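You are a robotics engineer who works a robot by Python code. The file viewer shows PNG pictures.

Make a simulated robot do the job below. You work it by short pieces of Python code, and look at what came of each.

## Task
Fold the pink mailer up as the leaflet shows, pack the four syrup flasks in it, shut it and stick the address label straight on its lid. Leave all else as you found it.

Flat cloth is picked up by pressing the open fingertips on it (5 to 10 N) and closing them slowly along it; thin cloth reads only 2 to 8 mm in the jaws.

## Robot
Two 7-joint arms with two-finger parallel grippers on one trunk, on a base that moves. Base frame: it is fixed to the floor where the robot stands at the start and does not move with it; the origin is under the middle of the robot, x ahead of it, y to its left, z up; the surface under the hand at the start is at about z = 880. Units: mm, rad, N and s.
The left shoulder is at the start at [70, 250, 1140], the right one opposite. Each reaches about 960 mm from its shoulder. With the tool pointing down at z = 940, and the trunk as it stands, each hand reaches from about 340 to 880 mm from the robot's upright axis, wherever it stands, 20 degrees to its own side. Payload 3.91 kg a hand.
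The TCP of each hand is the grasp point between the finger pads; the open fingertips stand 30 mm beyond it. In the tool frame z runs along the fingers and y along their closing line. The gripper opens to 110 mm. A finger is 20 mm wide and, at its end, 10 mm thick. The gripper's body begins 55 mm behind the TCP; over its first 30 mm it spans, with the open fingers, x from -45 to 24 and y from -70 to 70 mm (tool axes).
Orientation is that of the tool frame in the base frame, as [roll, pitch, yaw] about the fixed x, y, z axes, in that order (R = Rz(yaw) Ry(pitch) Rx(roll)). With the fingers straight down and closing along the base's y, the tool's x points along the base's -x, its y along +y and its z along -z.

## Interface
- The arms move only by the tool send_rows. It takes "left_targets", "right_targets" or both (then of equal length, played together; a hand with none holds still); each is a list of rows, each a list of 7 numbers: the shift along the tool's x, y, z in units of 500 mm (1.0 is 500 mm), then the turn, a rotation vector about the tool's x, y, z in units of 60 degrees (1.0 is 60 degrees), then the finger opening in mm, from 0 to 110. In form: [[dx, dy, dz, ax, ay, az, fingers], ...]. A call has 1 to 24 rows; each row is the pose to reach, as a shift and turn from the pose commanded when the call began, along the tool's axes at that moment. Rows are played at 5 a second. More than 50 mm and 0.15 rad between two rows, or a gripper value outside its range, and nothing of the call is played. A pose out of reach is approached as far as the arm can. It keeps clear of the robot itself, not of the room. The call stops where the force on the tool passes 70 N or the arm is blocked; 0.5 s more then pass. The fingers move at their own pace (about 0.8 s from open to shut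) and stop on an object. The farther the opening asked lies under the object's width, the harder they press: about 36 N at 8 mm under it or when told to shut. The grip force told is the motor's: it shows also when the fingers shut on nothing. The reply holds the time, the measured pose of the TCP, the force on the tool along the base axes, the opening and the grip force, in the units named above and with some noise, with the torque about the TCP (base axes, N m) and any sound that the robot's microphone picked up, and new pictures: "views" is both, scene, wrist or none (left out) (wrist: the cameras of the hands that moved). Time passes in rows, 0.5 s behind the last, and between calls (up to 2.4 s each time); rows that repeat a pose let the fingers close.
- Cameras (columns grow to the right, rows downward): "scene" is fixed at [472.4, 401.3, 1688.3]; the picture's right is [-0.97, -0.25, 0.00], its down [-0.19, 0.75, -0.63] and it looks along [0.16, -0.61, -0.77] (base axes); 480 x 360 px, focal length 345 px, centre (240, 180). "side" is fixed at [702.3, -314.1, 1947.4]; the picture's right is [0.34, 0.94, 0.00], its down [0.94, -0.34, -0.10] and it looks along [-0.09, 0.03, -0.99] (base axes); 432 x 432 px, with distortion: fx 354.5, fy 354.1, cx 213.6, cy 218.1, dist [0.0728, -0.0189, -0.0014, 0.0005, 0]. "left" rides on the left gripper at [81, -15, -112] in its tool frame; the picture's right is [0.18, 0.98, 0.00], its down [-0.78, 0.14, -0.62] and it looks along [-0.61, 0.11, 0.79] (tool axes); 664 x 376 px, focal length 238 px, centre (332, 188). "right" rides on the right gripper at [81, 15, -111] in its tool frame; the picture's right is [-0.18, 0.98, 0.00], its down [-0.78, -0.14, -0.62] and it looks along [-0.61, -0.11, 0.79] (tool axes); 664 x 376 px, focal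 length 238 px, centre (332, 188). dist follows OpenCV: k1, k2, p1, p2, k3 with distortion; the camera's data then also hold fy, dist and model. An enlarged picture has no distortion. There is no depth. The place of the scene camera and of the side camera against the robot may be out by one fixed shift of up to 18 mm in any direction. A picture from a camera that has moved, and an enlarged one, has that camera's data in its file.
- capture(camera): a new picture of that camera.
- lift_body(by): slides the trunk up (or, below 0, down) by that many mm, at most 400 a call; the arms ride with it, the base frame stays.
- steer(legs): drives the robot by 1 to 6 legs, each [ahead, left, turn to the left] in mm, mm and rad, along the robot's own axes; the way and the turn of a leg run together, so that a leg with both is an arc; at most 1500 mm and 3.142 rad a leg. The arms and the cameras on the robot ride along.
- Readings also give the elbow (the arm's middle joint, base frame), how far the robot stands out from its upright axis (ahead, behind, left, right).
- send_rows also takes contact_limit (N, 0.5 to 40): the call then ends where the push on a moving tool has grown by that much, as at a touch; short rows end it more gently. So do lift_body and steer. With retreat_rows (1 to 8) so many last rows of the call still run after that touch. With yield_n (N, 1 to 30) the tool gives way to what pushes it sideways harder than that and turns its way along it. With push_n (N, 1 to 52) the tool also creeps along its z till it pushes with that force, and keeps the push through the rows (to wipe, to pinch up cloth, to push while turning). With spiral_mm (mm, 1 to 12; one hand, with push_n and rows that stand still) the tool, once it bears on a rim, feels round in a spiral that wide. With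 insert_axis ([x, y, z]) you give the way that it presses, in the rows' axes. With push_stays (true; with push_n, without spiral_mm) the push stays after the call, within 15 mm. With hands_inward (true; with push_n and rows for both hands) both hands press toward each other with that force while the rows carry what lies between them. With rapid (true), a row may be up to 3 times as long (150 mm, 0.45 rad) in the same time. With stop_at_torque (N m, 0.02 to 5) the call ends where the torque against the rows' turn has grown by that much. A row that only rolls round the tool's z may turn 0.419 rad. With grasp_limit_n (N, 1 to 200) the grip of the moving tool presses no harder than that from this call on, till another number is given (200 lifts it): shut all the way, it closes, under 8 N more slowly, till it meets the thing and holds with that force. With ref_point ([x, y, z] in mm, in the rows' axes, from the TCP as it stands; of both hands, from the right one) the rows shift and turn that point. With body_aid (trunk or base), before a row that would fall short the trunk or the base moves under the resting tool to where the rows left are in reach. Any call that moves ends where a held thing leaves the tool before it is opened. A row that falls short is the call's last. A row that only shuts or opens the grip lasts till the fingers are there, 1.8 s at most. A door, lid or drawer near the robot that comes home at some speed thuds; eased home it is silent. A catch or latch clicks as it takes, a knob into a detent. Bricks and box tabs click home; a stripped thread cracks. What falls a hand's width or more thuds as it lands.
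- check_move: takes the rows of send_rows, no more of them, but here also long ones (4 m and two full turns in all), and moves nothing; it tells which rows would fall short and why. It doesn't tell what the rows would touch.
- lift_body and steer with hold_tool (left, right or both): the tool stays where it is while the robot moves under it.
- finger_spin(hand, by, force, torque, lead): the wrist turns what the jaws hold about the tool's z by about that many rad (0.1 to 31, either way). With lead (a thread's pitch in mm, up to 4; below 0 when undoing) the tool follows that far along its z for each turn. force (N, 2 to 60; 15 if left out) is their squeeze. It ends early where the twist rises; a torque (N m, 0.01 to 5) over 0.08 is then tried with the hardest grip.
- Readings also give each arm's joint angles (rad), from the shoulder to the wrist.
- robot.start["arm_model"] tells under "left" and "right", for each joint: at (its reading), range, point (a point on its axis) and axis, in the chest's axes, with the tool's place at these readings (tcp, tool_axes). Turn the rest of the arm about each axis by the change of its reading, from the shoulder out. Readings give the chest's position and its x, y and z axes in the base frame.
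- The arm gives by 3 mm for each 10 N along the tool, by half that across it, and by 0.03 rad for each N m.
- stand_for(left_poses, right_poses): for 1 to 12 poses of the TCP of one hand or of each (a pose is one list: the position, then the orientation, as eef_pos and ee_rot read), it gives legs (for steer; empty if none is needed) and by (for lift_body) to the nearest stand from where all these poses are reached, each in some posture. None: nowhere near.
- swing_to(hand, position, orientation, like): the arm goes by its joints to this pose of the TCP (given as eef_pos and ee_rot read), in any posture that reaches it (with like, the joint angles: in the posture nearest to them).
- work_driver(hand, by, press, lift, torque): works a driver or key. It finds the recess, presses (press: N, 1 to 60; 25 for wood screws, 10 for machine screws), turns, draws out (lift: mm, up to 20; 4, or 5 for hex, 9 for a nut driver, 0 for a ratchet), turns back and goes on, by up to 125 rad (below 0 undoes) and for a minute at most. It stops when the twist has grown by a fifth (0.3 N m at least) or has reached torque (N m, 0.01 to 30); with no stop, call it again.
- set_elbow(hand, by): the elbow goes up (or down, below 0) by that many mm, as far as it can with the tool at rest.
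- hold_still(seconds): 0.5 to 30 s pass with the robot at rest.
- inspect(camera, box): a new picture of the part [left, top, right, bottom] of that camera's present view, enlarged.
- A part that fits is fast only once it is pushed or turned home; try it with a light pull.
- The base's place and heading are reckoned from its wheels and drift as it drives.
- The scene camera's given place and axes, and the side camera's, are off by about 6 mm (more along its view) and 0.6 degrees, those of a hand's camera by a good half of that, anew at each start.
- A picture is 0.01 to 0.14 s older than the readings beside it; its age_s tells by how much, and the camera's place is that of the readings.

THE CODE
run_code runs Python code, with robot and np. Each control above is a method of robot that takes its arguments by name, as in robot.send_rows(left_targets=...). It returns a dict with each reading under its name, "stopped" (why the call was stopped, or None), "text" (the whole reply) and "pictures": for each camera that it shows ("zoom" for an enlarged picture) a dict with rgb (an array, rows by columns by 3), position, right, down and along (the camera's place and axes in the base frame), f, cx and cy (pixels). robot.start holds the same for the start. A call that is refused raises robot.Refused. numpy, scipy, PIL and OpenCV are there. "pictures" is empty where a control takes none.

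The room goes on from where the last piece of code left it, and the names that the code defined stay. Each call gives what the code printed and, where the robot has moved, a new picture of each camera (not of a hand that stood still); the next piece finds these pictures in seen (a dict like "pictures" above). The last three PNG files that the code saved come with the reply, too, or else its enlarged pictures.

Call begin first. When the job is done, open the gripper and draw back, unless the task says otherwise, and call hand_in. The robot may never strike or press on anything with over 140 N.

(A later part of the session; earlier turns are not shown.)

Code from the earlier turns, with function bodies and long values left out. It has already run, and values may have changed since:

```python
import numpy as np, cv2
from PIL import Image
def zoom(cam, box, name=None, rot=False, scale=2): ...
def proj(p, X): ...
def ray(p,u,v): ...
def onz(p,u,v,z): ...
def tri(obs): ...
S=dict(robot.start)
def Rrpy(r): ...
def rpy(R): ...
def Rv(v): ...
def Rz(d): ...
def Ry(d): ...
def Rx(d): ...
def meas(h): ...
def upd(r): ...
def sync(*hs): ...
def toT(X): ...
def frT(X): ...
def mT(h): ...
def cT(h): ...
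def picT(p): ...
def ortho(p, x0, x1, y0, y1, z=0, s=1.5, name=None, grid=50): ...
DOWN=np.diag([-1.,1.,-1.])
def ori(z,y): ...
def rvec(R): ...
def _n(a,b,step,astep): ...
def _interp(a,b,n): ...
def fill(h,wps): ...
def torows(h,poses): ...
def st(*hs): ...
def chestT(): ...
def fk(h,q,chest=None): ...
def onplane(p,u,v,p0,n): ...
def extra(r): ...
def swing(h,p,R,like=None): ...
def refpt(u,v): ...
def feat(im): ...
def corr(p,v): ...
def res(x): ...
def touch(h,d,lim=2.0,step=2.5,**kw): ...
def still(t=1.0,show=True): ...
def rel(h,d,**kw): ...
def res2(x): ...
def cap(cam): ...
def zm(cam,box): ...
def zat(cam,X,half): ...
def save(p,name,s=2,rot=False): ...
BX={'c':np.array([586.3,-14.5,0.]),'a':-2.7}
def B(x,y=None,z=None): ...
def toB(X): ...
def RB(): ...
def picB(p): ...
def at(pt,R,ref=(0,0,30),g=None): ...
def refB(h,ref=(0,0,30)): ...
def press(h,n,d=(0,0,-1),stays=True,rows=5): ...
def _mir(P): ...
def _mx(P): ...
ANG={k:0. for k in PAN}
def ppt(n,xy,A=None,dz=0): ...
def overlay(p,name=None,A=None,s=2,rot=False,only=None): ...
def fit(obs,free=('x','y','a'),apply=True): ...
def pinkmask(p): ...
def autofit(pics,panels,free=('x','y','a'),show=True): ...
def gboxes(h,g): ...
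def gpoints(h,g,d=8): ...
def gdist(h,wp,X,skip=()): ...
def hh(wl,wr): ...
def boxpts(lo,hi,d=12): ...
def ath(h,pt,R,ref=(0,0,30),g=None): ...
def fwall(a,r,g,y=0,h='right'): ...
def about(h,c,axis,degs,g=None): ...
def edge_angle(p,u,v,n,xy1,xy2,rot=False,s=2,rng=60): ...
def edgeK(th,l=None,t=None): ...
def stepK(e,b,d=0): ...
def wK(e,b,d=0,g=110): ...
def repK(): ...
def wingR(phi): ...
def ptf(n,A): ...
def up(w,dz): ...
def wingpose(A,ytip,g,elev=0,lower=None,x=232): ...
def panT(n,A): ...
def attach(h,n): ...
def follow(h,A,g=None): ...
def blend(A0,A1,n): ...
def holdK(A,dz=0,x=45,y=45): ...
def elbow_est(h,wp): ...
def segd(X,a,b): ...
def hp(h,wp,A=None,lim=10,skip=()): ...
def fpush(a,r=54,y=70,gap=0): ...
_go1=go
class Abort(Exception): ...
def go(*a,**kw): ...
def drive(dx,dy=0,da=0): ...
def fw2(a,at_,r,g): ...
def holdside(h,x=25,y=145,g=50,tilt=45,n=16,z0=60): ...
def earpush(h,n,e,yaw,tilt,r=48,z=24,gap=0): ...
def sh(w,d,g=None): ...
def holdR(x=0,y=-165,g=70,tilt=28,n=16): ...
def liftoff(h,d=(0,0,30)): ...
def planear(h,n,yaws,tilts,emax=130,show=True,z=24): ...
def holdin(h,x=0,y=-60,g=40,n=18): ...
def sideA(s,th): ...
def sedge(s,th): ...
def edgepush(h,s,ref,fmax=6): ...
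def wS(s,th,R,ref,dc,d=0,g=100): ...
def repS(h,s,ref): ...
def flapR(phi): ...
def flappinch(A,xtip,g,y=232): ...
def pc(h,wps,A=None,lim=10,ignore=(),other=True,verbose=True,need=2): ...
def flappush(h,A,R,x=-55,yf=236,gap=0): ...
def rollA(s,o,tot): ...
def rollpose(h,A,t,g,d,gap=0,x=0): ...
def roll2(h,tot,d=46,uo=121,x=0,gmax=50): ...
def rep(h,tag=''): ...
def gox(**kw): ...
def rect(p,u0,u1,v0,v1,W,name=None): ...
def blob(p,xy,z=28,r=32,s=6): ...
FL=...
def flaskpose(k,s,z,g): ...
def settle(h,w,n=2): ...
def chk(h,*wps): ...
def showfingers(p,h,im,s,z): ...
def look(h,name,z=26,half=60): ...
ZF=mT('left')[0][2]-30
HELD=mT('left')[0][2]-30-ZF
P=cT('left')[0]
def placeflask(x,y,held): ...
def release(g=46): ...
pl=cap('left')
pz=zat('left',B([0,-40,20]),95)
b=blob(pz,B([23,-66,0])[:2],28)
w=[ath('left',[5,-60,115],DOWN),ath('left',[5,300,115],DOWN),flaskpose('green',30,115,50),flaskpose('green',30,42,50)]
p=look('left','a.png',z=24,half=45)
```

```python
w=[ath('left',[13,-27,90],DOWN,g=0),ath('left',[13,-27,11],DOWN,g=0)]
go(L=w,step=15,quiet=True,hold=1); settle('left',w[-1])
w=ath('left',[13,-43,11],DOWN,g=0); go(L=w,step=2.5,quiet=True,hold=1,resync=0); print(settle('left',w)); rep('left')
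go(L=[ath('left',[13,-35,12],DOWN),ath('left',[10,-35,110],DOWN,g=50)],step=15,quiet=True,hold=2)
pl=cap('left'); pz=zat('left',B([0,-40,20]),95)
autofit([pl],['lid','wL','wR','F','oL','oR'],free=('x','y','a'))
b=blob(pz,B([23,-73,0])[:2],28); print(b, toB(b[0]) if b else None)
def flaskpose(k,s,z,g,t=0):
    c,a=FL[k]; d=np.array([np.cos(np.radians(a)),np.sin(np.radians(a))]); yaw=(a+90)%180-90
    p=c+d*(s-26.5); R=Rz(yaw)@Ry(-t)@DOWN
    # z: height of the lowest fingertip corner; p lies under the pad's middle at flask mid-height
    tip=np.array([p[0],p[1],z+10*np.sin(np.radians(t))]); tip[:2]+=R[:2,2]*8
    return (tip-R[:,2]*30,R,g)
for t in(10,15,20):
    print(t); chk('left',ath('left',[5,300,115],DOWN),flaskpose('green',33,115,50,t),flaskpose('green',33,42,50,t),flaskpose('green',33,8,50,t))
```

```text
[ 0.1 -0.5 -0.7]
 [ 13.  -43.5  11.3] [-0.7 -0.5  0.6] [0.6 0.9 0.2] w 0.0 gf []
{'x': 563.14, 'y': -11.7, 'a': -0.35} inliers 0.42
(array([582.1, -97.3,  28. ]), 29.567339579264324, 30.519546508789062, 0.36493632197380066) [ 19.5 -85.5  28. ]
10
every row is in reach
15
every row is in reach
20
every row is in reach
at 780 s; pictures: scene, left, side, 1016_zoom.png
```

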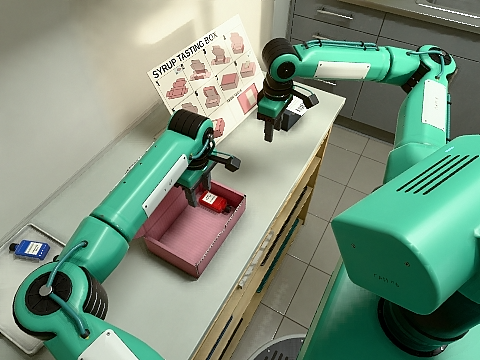

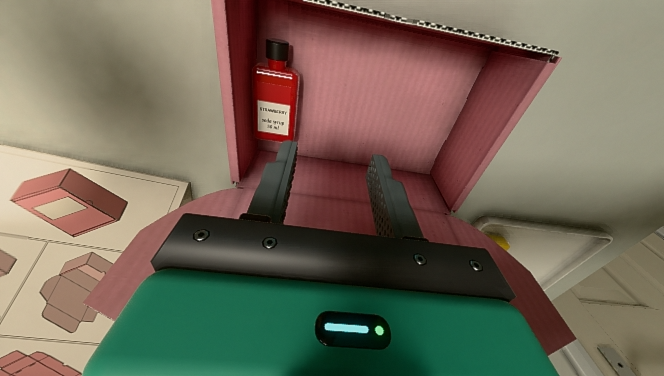

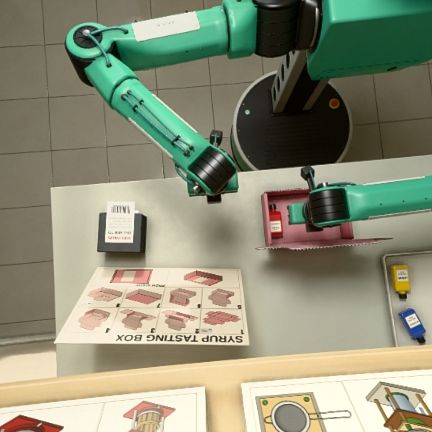

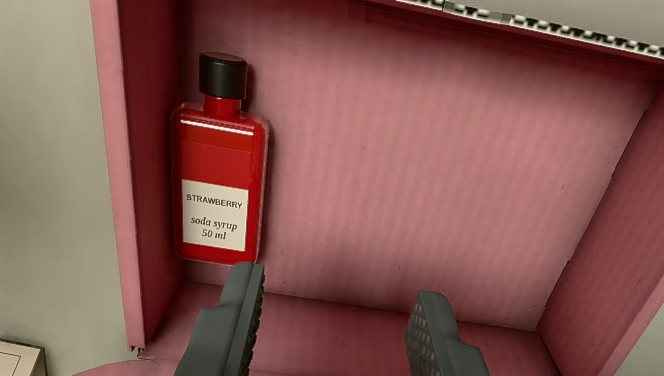

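```python
go(L=(None,None,0),hold=3,quiet=True)
w=[ath('left',[12,-81,90],DOWN,g=0),ath('left',[12,-81,36],DOWN,g=0)]
pc('left',w); go(L=w,step=15,quiet=True,hold=1); settle('left',w[-1])
touch('left',[0,0,-14],lim=2.5,quiet=True); rep('left')
p,R=cT('left')
r=_go1(L=(p+RB()@[0,12.5,0],R),step=1.5,push_n=4,hold=1,quiet=True); rep('left')
liftoff('left',(0,0,25)); go(L=ath('left',[10,-35,110],DOWN,g=0),quiet=True); go(L=(None,None,60),hold=3,quiet=True)
pl=cap('left'); pz=zat('left',B([0,-40,20]),95)
autofit([pl],['lid','wL','wR','F','oL','oR'],free=('x','y','a'))
b=blob(pz,B([23,-76,0])[:2],28); print(b, toB(b[0]) if b else None)
```

```text
path left {'forearm': (22.4, 'tuck', 1)}
   > stopped in row 6 (left hand): the force on the tool changed by as much as was asked; the commanded pose now lies on the row's line, as far along as the tool got
 [ 13.2 -81.3  26.5] [ 0.9 -0.1  0.5] [-0.5 -0.2  0.5] w 0.0 gf []
 [ 13.1 -68.3  26.4] [ 0.  -0.4  4.3] [-0.1  0.2 -0.5] w 0.0 gf []
{'x': 563.03, 'y': -11.72, 'a': -0.36} inliers 0.4
(array([582.5, -84. ,  28. ]), 30.333333333333332, 29.5, 90.0) [ 19.9 -72.2  28. ]
at 793 s; pictures: scene, left, side, 1032_zoom.png
```

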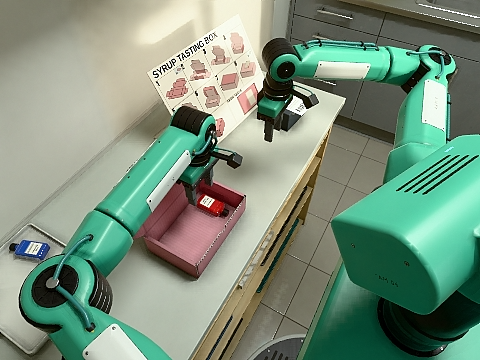

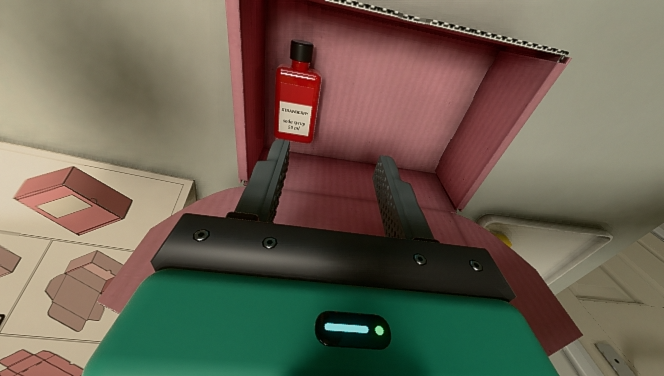

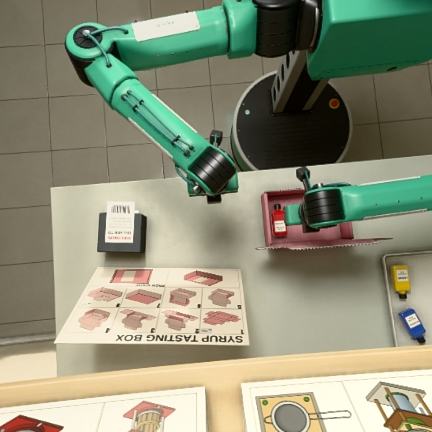

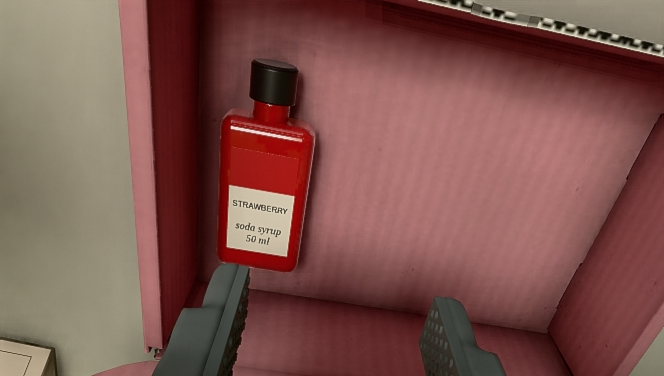

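```python
w=[ath('left',[5,-35,115],DOWN,g=50),ath('left',[5,300,115],DOWN),flaskpose('green',30,115,50,10),flaskpose('green',30,38,50,10)]
pc('left',w[:3])
if chk('left',*w):
    go(L=w,hold=1); print(settle('left',w[-1]),S['left_joint angles'])
def look(h,name,z=26,half=60,xy=None):
    pm,Rm=mT(h); t=pm+Rm[:,2]*30; p=zat(h,[t[0],t[1],z],half); im=cv2.resize(p['rgb'],None,fx=1.6,fy=1.6,interpolation=cv2.INTER_CUBIC)
    Image.fromarray(showfingers(p,h,im,1.6,z)).save(name); return p
p=look('left','a.png',z=22,half=45); print(blob(p,FL['green'][0],28))
ortho(p,870,970,340,440,22,8,'c.png',10)
```

```text
path left {}
every row is in reach
L p=[916.1 384.5  69.8] z=[0.17, -0.02, -0.98] y=[0.17, 0.99, 0.01] F=[-0.5 -0.  -0.5] M=[-0.02, 0.01, -0.04] w=49.8 gf=0.1 elb=[524.1 499.2 266.4]
[-0.9 -0.1  1.1] [1.503, 0.309, -1.491, 0.67, -1.695, 1.381, -2.95]
(array([922.4, 384.2,  28. ]), 30.167210896809895, 30.907005310058594, 9.462323188781738)
at 802 s; pictures: scene, left, side, a.png, c.png
```

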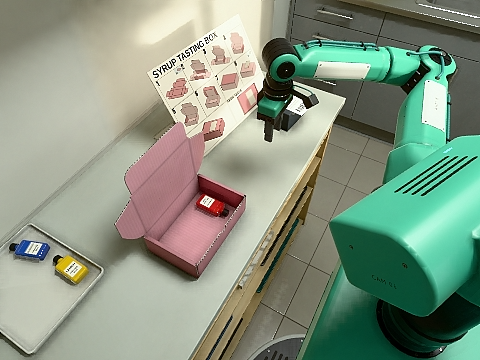

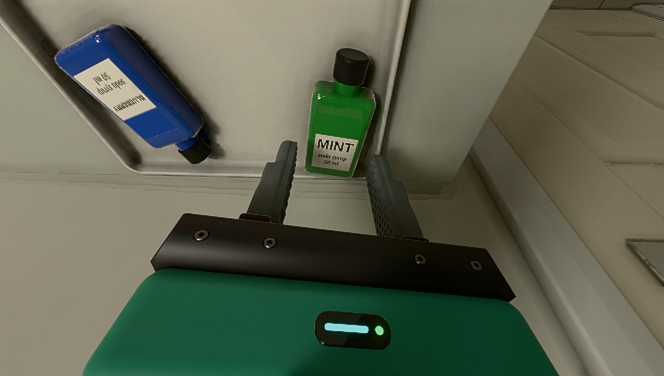

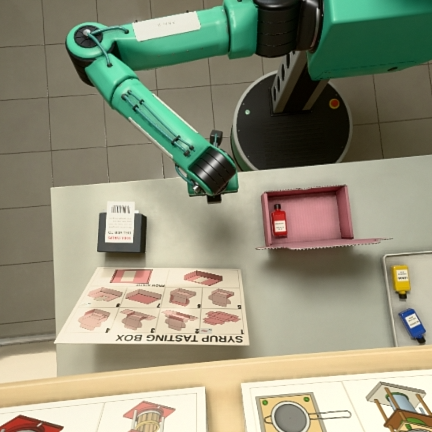

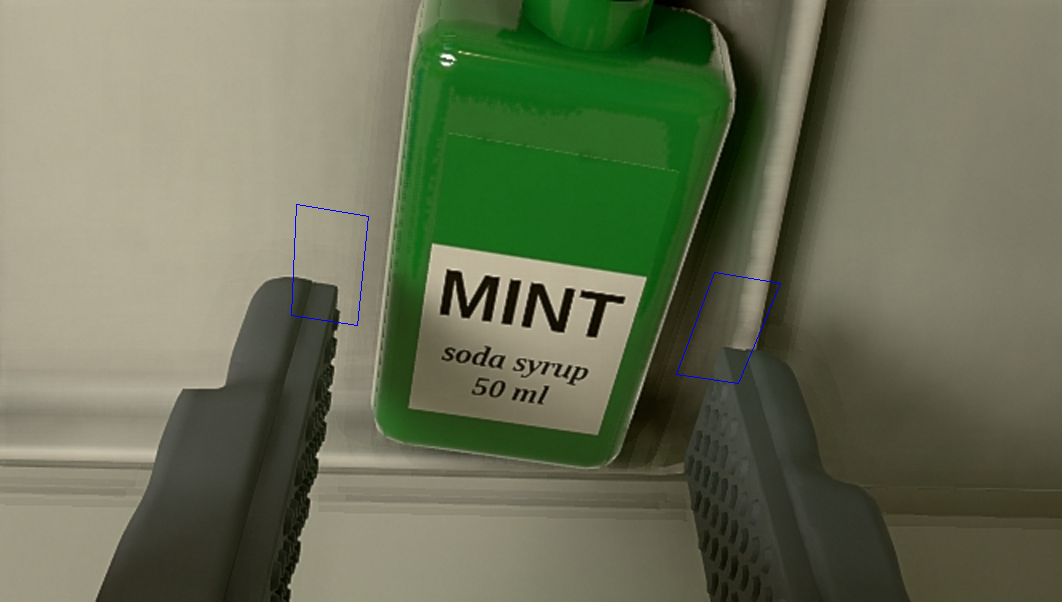

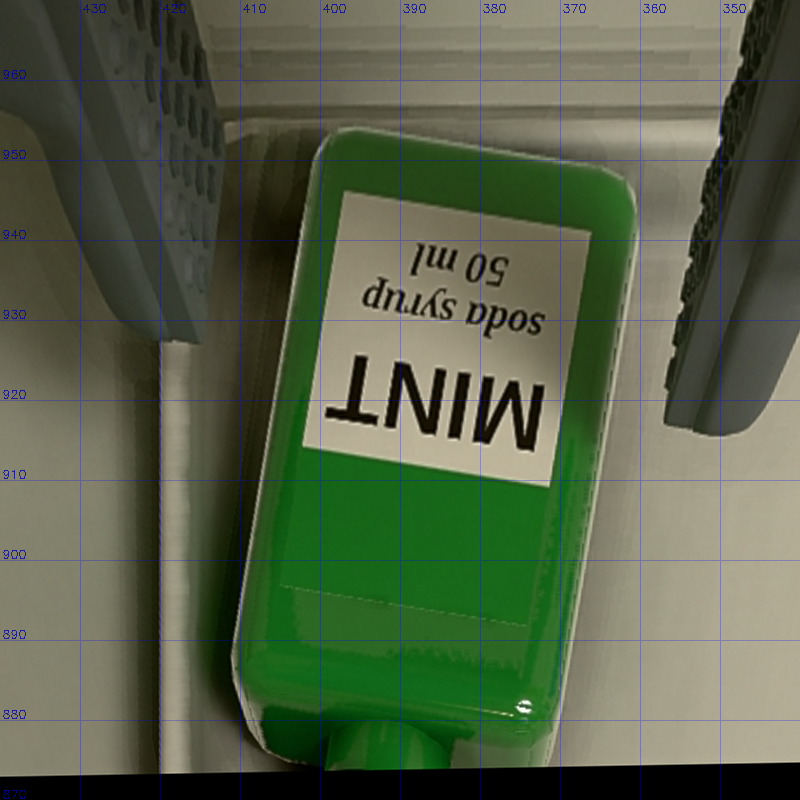

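```python
def dragflask(k,d,t):
    go(L=(None,None,0),hold=3,quiet=True)
    w=flaskpose(k,35,36,0,t); go(L=w,step=10,quiet=True,hold=1); settle('left',w)
    touch('left',[0,0,-14],lim=2.5,quiet=True); print('touch z',mT('left')[0][2]-30)
    p,R=cT('left'); ax=[float(v) for v in R.T@[0,0,-1.]]
    _go1(L=(p,R),push_n=3.5,insert_axis=ax,hold=1,quiet=True)
    pm=mT('left')[0]; p,R=cT('left')
    _go1(L=(p+np.array([*d,0.]),R),step=2,push_n=3.5,insert_axis=ax,hold=1,quiet=True); print(mT('left')[0]-pm,S['left_ft_force'])
    liftoff('left',(0,0,25)); go(L=(None,None,56),hold=3,quiet=True)
    FL[k]=(FL[k][0]+np.array(d),FL[k][1])
def remeasure(k,z=27.7):
    c,a=FL[k]; p=zat('left',[*c,z],45); b=blob(p,c,z)
    if b is None: print('no label found'); return p
    da=((-b[3])-a+45)%90-45
    print(k,'label',b[0].round(1),np.round(b[1:],1),'moved',(b[0][:2]-c).round(1),round(da,1))
    if abs(b[1]-b[2])<3: FL[k]=(b[0][:2],a+da)
    return p
FL['green']=(np.array([922.4,384.3]),170.55)
dragflask('green',(-14,-16),10)
remeasure('green')
w=flaskpose('green',35,38,56,10); go(L=w,quiet=True,hold=1); settle('left',w)
p=look('left','a.png',z=22,half=45); remeasure('green')
```

```text
> stopped in row 6 (left hand): the force on the tool changed by as much as was asked; the commanded pose now lies on the row's line, as far along as the tool got
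touch z 29.299999999999955
[-13.2 -18.8  -0.2] [1.1, 1.0, 5.0]
green label [909.9 370.   27.7] [30.5 31.3  9.6] moved [1.5 1.7] -0.1
green label [905.7 368.2  27.7] [30.2 26.6  9.5] moved [-4.2 -1.7] 0.1
at 814 s; pictures: scene, left, side, a.png
```

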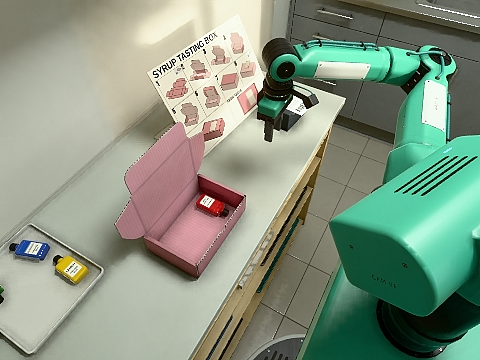

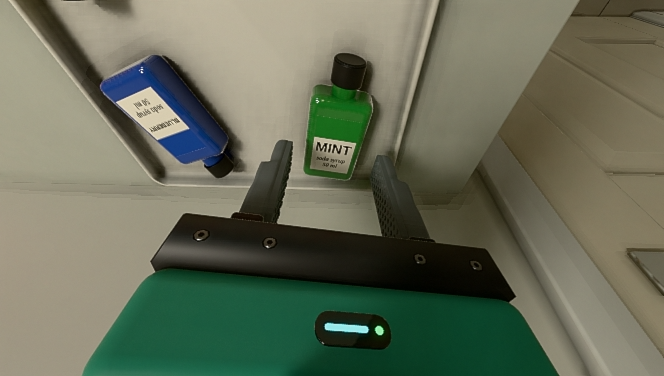

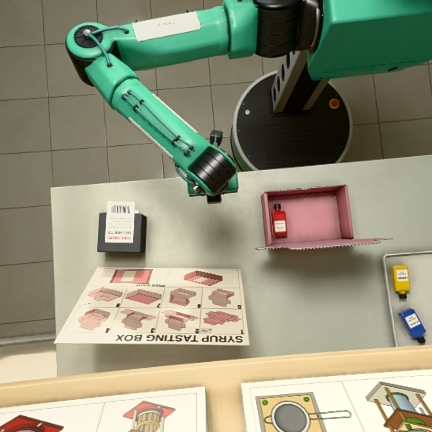

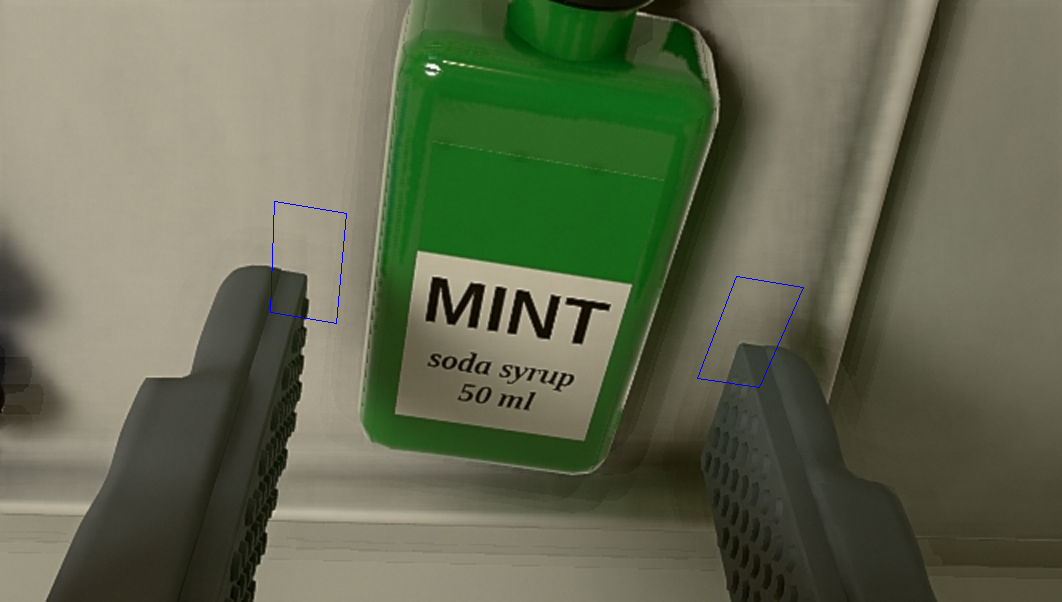

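```python
FL['green']=(np.array([908.3,368.3]),170.5)
def pick(k,s,t,g=52):
    w=flaskpose(k,s,36,g,t); go(L=w,quiet=True,hold=1); settle('left',w)
    p,R=cT('left'); go(L=(p+[0,0,-8],R),step=8,quiet=True,resync=0)
    r=touch('left',[0,0,-20.5],lim=2.5,quiet=True)
    pm,Rm=mT('left'); low=(pm+Rm[:,2]*30)[2]-10*np.sin(np.radians(t)); print('lowest corner',round(low,1),np.round(S['left_ft_force'],1))
    if r['stopped'] and low>8: raise Abort('touched high')
    gox(L=(None,None,35),hold=4,quiet=True,resync=0); st('left')
    held=(mT('left')[0]+Rm[:,2]*30)[2]-ZF
    rel('left',[0,0,25],step=6,quiet=True,resync=0); rel('left',[0,0,85],step=20,resync=0,hold=1)
    return held
def boxpose(x,y,z,t,g=None):
    R=Ry(-t)@DOWN; return ath('left',[x+8*np.sin(np.radians(t)),y,z],R,(0,0,30),g)
def carry(x,y,t):
    w=[boxpose(0,305,118,t),boxpose(min(x,8),y,118,t),boxpose(x,y,85,t)]
    pc('left',w)
    if not chk('left',*w,boxpose(x,y,8,t)): raise Abort('reach')
    go(L=w,hold=1,quiet=True); settle('left',w[-1])
def placeflask(x,y,held,t):
    w=boxpose(x,y,held+30,t); go(L=w,step=8,quiet=True,resync=0,hold=1)
    print('err',settle('left',w).round(1),np.round(S['left_ft_force'],1))
def lower(held):
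    r=touch('left',[0,0,-32],lim=2.0,quiet=True); rep('left','down')
    if refB('left')[2]>held+3+3: raise Abort('landed high')
held=pick('green',35,10); print(held)
carry(11,19,10); placeflask(11,19,held,10)
overlay(cap('left'),'a.png')
```

```text
lowest corner 8.1 [0.  0.2 0.5]
L p=[894.9 369.4  39.2] z=[0.17, -0.03, -0.98] y=[0.17, 0.99, -0.0] F=[-0.8  0.1 -0.6] M=[-0.02, -0.01, 0.0] w=41.3 gf=28.7 elb=[512.2 517.2 251.7]
L p=[896.6 371.7 147.6] z=[0.17, -0.03, -0.98] y=[0.17, 0.99, -0.0] F=[ 0.2 -0.7  0. ] M=[0.01, -0.03, 0.01] w=41.3 gf=28.3 elb=[518.5 520.3 305. ]
5.658394482989166
path left {}
every row is in reach
err [-0.2 -0.3 -0.4] [ 0.  -1.3 -1. ]
at 831 s; pictures: scene, left, side, a.png
```

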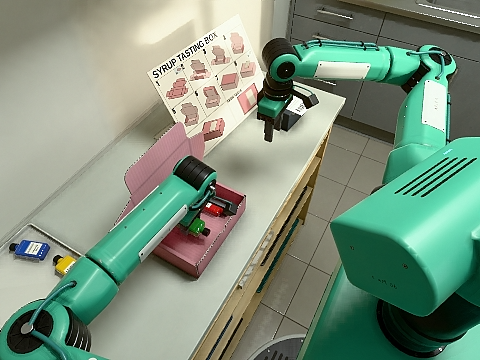

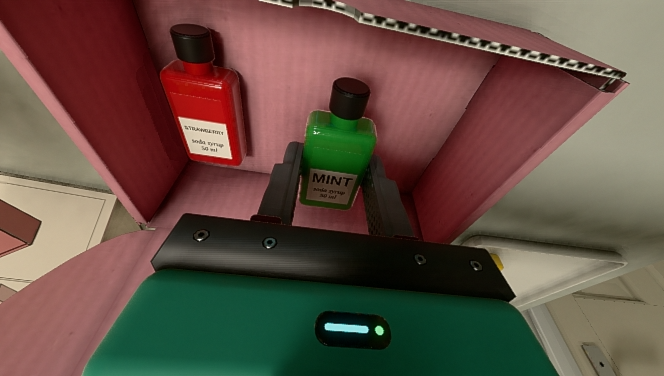

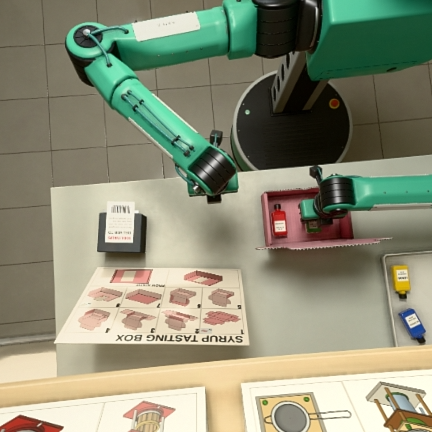

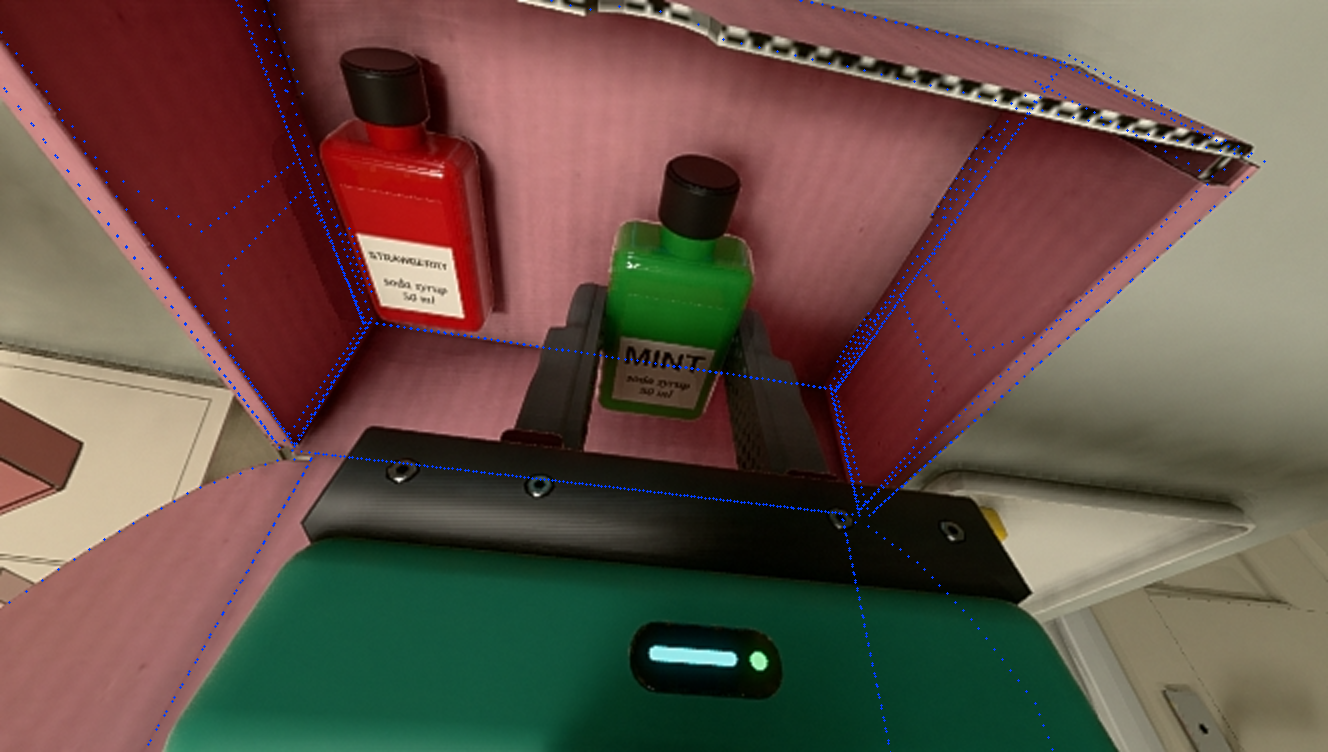

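```python
lower(held); release()
def boxlook(labels):
    pl=cap('left'); autofit([pl],['lid','wL','wR','F','oL','oR'],free=('x','y','a'))
    out={}
    for k,xy in labels.items():
        p=zat('left',B([*xy,26]),45); b=blob(p,B([*xy,0])[:2],26.5)
        if b: print(k,toB(b[0]).round(1),np.round(b[1:],1)); out[k]=toB(b[0])
    return out
INB=boxlook({'red':(20,-72),'green':(20,19)})
w=[boxpose(0,19,118,0,56),boxpose(0,305,118,0),(np.array([800,305,148.]),DOWN),flaskpose('blue',13,115,56),flaskpose('blue',13,40,56)]
pc('left',w[:4])
if chk('left',*w,flaskpose('blue',13,8,56)):
    go(L=w,hold=1); settle('left',w[-1])
    remeasure('blue'); p=look('left','a.png',z=22,half=50)
```

```text
> stopped in row 13 (left hand): the force on the tool changed by as much as was asked; the commanded pose now lies on the row's line, as far along as the tool got
down [13.5 17.7  9.4] [ 0.6 -0.2  1.3] [-0.9  0.3  0.8] w 41.3 gf []
open [13.1 17.9  9.4] [ 0.5 -0.8 -0.7] [-0.2 -0.2  0.3] w 46.4 gf []
 [12.7 17.6 41.6] [ 0.5 -0.8  0.4] [ 0.1 -0.3  0.4] w 46.4 gf []
{'x': 563.18, 'y': -10.94, 'a': -0.4} inliers 0.32
red [ 21.5 -72.7  26.5] [30.8 29.8 90. ]
green [22.8 17.3 26.5] [30.3 31.3  0. ]
path left {}
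every row is in reach
L p=[865.5 246.9  67.2] z=[-0.0, 0.0, -1.0] y=[-0.35, 0.94, 0.0] F=[ 0.3  0.2 -0.1] M=[-0.01, 0.03, 0.0] w=56.1 gf=0.0 elb=[536.4 423.6 264.5]
blue label [877.4 252.3  27.7] [31.5 30.6 69.7] moved [0.1 0.7] -0.1
at 847 s; pictures: scene, left, side, a.png
```

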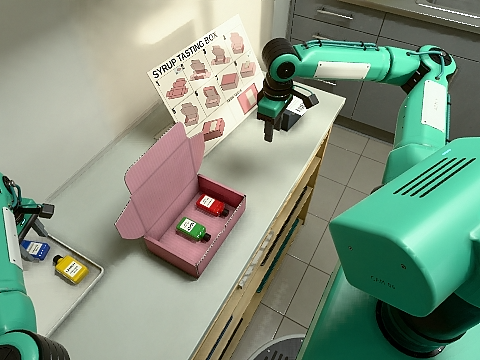

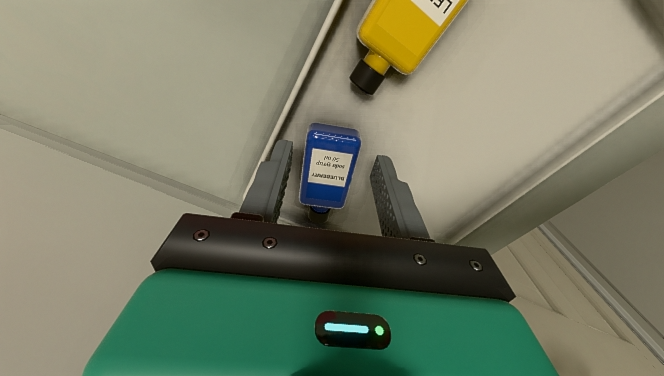

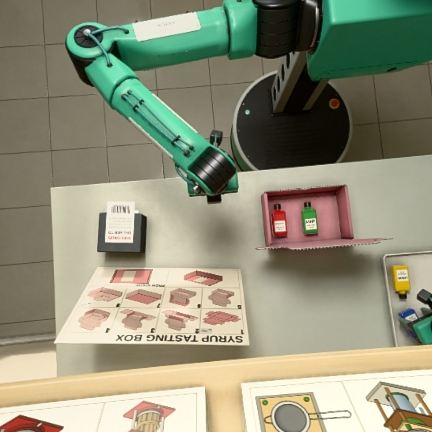

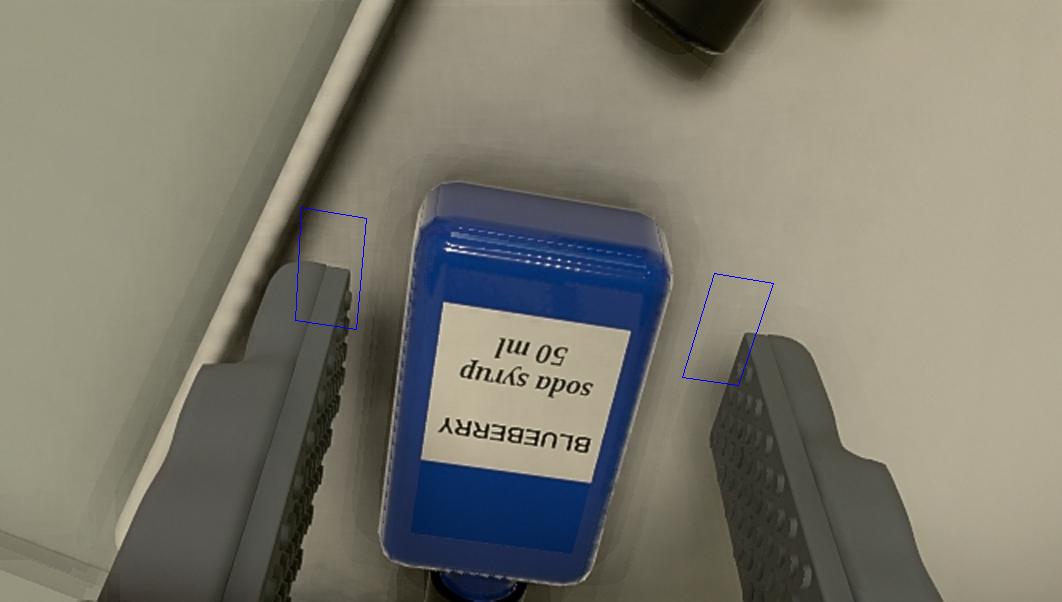

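```python
held=pick('blue',13.5,0,49); print(held)
carry(-38,-27.7,0); placeflask(-38,-27.7,held,0)
p=look('left','a.png',z=24,half=70)
print(refB('left'))
```

```text
lowest corner 6.3 [-0.9 -0.4 -0.1]
L p=[863.8 248.1  37. ] z=[-0.0, -0.0, -1.0] y=[-0.35, 0.94, -0.0] F=[-0.  -1.  -0.2] M=[-0.04, -0.02, -0.04] w=41.1 gf=28.3 elb=[532.4 425.5 245.7]
L p=[864.  248.6 147.8] z=[-0.0, -0.0, -1.0] y=[-0.35, 0.94, -0.0] F=[ 0.5  0.2 -1.6] M=[0.03, 0.02, 0.02] w=41.1 gf=28.3 elb=[535.  426.3 307.3]
3.00032860621652
path left {}
every row is in reach
err [ 0.3 -0.3  0.3] [-1.  -0.5 -0.8]
[-37.6 -28.   34.3]
at 867 s; pictures: scene, left, side, a.png
```

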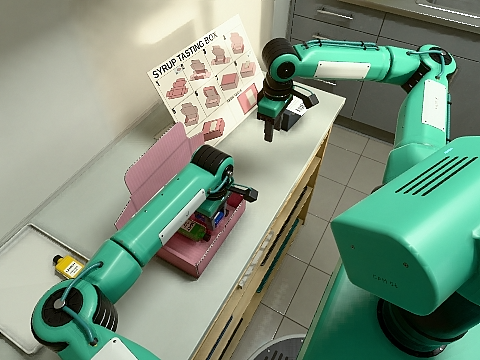

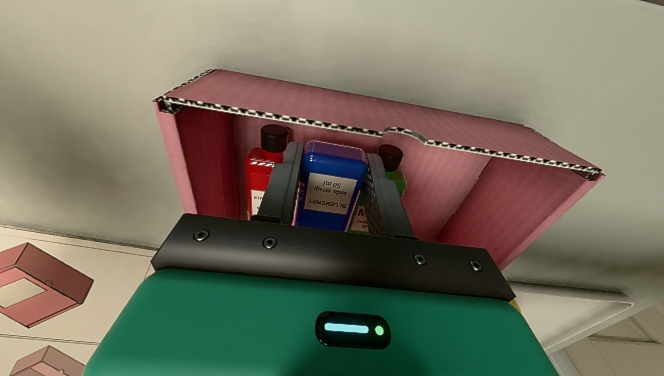

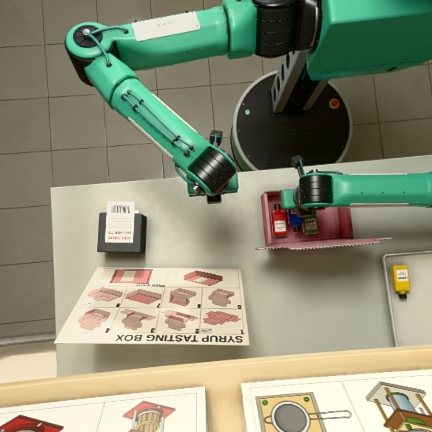

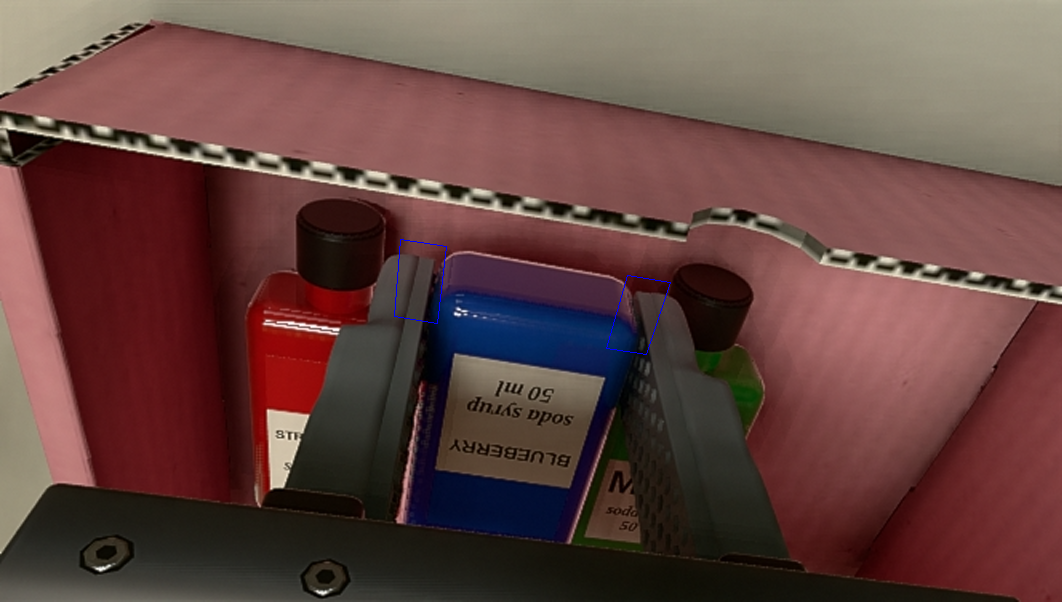

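```python
lower(held); release(45.5)
w=boxpose(5,-20,115,0,70); go(L=w,quiet=True,hold=2)
INB=boxlook({'red':(21,-72),'green':(22,17),'blue':(-25,-28)})
save(zat('left',B([0,0,20]),90),'b.png',1.5)
w=[boxpose(0,305,118,0,0),(np.array([753,290,148.]),DOWN),flaskpose('yellow',35,115,0),flaskpose('yellow',35,50,0)]
pc('left',w[:3])
if chk('left',*w,flaskpose('yellow',13,8,56)):
    go(L=w,hold=1,quiet=True)
    dragflask('yellow',(0,18),0); remeasure('yellow')
    w=flaskpose('yellow',13.5,38,52); go(L=w,quiet=True,hold=1); settle('left',w)
    remeasure('yellow'); p=look('left','a.png',z=22,half=50)
```

```text
> stopped in row 13 (left hand): the force on the tool changed by as much as was asked; the commanded pose now lies on the row's line, as far along as the tool got
down [-37.5 -28.4   6.4] [ 0.3 -0.8  0.8] [0.4 0.3 0.1] w 41.1 gf []
open [-37.9 -28.2   6.4] [-0.5  0.3  0.1] [-0.5  0.1  0.9] w 45.2 gf []
 [-37.2 -28.5  37. ] [-0.7 -0.2  0.5] [ 0.4  0.3 -0.2] w 45.2 gf []
{'x': 563.67, 'y': -12.4, 'a': -0.48} inliers 0.4
red [ 21.4 -73.7  26.5] [30.9 30.1 87.3]
green [22.6 19.2 26.5] [30.4 31.4  2.9]
blue [-24.4 -28.5  26.5] [30.4 31.5  1.2]
path left {}
every row is in reach
   > stopped in row 6 (left hand): the force on the tool changed by as much as was asked; the commanded pose now lies on the row's line, as far along as the tool got
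touch z 28.399999999999977
[-0.4 18.1  0.3] [1.1, -1.7, 3.5]
yellow label [753.  258.8  27.7] [29.7 30.6  1.5] moved [-0.1 -1.7] -0.1
yellow label [751.8 260.6  27.7] [29.9 30.7  1.5] moved [-1.2  1.8] -0.0
at 892 s; pictures: scene, left, side, b.png, a.png
```

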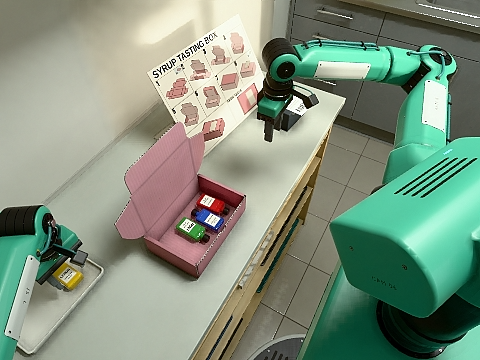

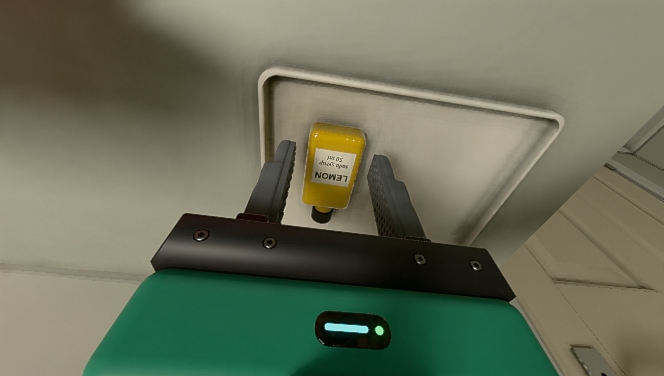

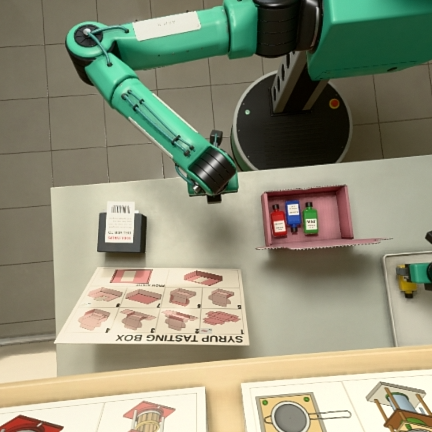

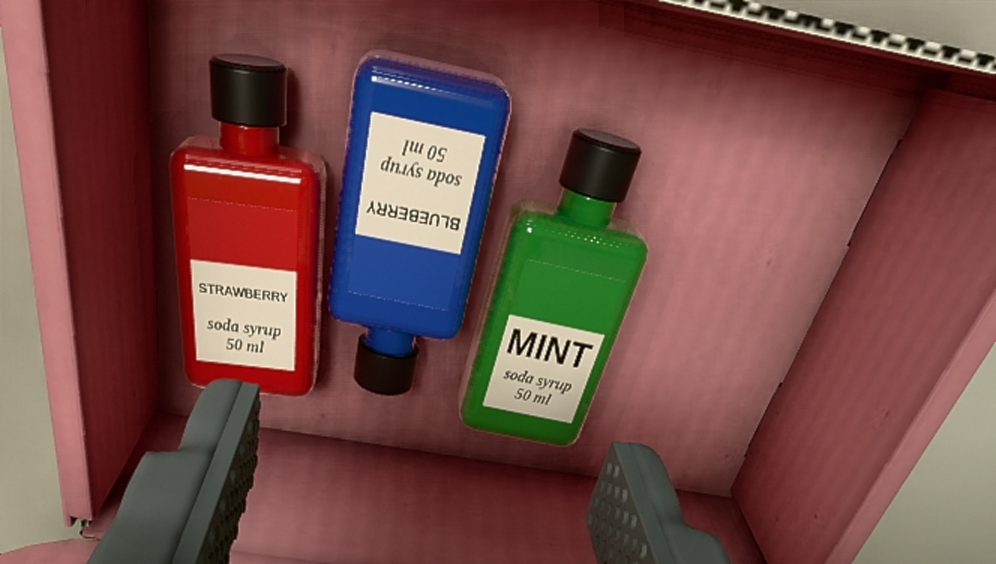

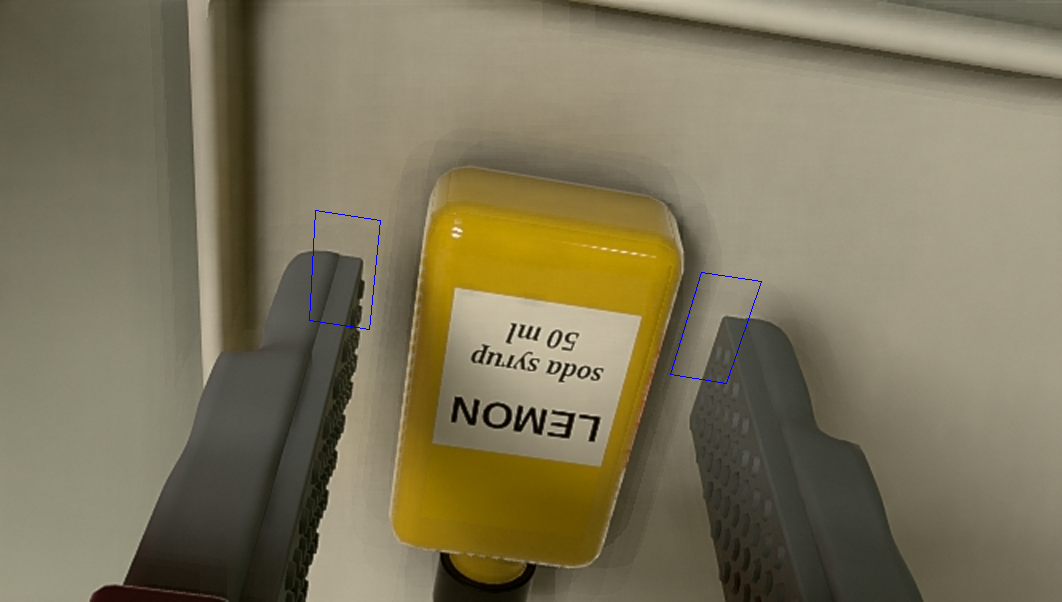

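```python
held=pick('yellow',13.0,0,52); print(held)
carry(-39,65.8,0); placeflask(-39,65.8,held,0)
p=look('left','a.png',z=24,half=70)
lower(held); release(45)
w=boxpose(5,20,115,0); go(L=w,quiet=True); go(L=(None,None,70),quiet=True,hold=2)
INB=boxlook({'red':(21,-72),'green':(22,17),'blue':(-25,-28),'yellow':(-25,66)})
save(zat('left',B([0,0,20]),100),'b.png',1.5)
```

```text
lowest corner 7.7 [ 0.4 -0.2  0.4]
L p=[739.2 260.4  37.7] z=[0.0, -0.0, -1.0] y=[0.03, 1.0, -0.0] F=[-0.  -0.2 -0.6] M=[-0.01, -0.0, -0.02] w=41.2 gf=28.2 elb=[503.4 549.6 238.7]
L p=[740.2 259.3 147. ] z=[0.0, 0.0, -1.0] y=[0.03, 1.0, 0.0] F=[-0.5 -0.5 -0.7] M=[0.03, -0.01, 0.0] w=41.2 gf=28.1 elb=[510.1 549.2 288.7]
3.7001730479013943
path left {}
every row is in reach
err [ 0.2 -0.3 -0.6] [ 0.5  0.  -0.6]
   > stopped in row 13 (left hand): the force on the tool changed by as much as was asked; the commanded pose now lies on the row's line, as far along as the tool got
down [-38.9  64.3   6.2] [ 0.7 -0.5  0.7] [-0.9  0.1 -1. ] w 41.2 gf []
open [-39.2  64.1   6.3] [-0.8  0.2  0.1] [ 0.2  0.2 -0.6] w 45.3 gf []
 [-38.3  65.3  38.4] [-0.2 -0.3 -0.3] [ 0.   0.4 -0.1] w 45.3 gf []
{'x': 562.96, 'y': -11.58, 'a': -0.47} inliers 0.31
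red [ 21.2 -73.8  26.5] [30.9 30.1 87.2]
green [23.2 16.9 26.5] [31.4 30.4 88.5]
blue [-24.5 -28.6  26.5] [30.6 31.5  1.3]
yellow [-23.7  64.4  26.5] [29.8 30.8  1. ]
at 916 s; pictures: scene, left, side, a.png, b.png
```

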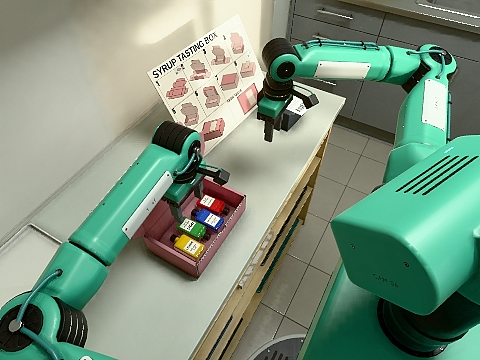

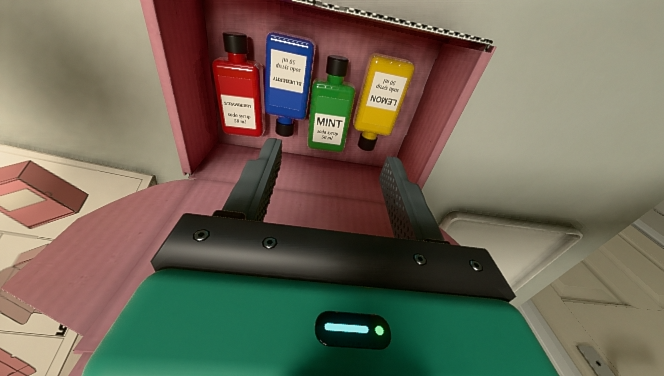

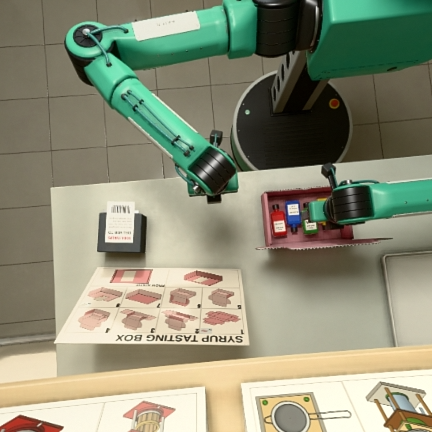

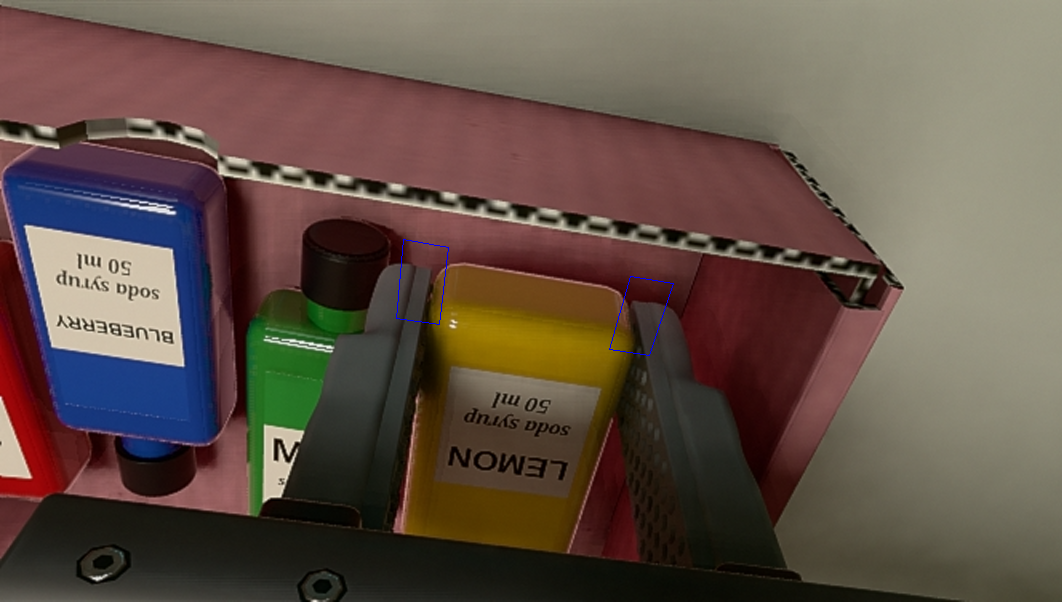

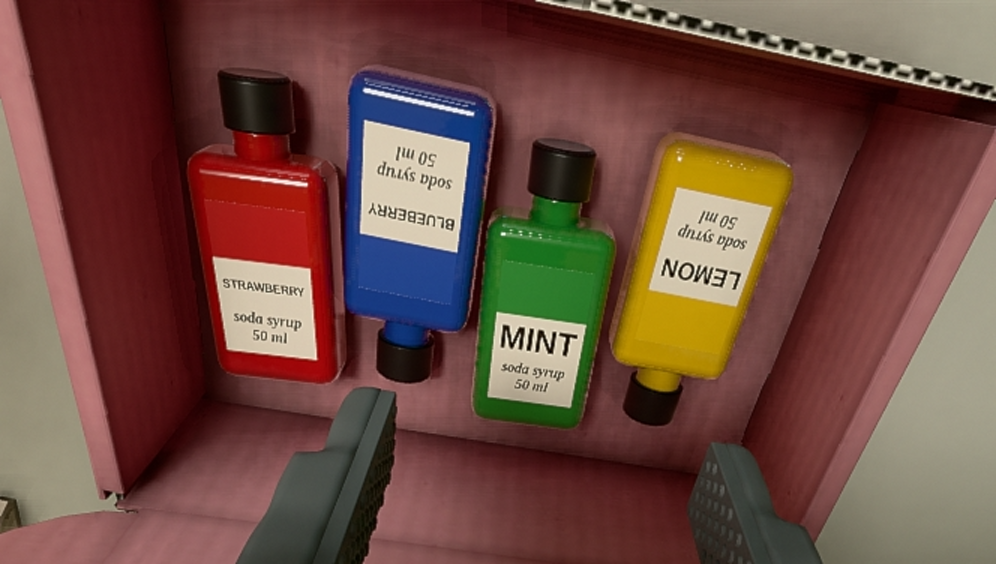

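```python
go(L=[boxpose(-10,60,130,0,40),(np.array([540,440,200.]),DOWN,40)],quiet=True)
drive(-135,-160)
st()
pd=cap('side'); ps=cap('scene')
print(BX); 
autofit([pd,ps],['lid','tuck','wL','wR','F'],free=('x','y','a','K','tuck'))
overlay(pd,'a.png'); overlay(ps,'b.png')
def wingw(h,phi,t=45,r=34,a=96,back=0,g=None,A=None):
    s=1 if h=='left' else -1; n='wL' if s>0 else 'wR'; A=dict(A or ANG,**{n:phi})
    Rp,_=ptf(n,A); e=Rp[:,1]*s; upv=Rp[:,0]; z=-(np.sin(np.radians(t))*e+np.cos(np.radians(t))*upv)
    x=(-np.cos(np.radians(t))*e+np.sin(np.radians(t))*upv)*s     # left: camera on top; right: camera outward
    R=np.stack([x,np.cross(z,x),z],1)
    return ath(h,ppt(n,[142.6+a,s*(105+r)],A)-z*back,R,(0,0,30),g)
def wallgrip(h,x=-10,z=45,g=30): return ath(h,[x,113.2*(1 if h=='left' else -1),z],DOWN,(0,0,30),g)
for phi in(0,45,90,110,128):
    w_=wingw('left',phi,g=3); print(phi,w_[0].round(0),hp('left',w_,dict(ANG,wL=phi),lim=15),hh(w_,wallgrip('right',g=9)))
```

```text
robot at [-72.7  -6.9] -0.255
L p=[403.2 280.8 198.7] z=[0.0, -0.0, -1.0] y=[-0.0, 1.0, -0.0] F=[-0.1  0.1  0.3] M=[0.01, 0.01, 0.01] w=40.2 gf=0.1 elb=[209.2 583.8 291.9]
R p=[ 350.9 -427.5  199.6] z=[0.0, 0.0, -1.0] y=[-0.0, 1.0, 0.0] F=[-0.1  0.8 -0.3] M=[-0.01, 0.02, -0.02] w=39.7 gf=0.0 elb=[  57.7 -653.3  327. ]
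{'c': array([563. , -11.6,   0. ]), 'a': np.float64(-0.46655388369991807)}
{'x': 562.54, 'y': -14.04, 'a': -1.0, 'K': 86.11, 'tuck': 3.95} inliers 0.28
0 [652. 145. 187.] {'wL': (1.4, 'f-')} (185.5, 'f+', 'rail')
45 [613. 129. 190.] {'wL': (1.5, 'F-')} (165.7, 'f+', 'rail')
90 [596.  90. 191.] {'wL': (1.5, 'F+')} (87.8, 'rail', 'body')
110 [599.  71. 191.] {'wL': (1.5, 'F+')} (50.3, 'body', 'wrist')
128 [607.  56. 190.] {'lid': (14.2, 'f+'), 'wL': (1.5, 'F+')} (-17.4, 'wrist', 'wrist')
at 923 s; pictures: scene, right, left, side, a.png, b.png
```

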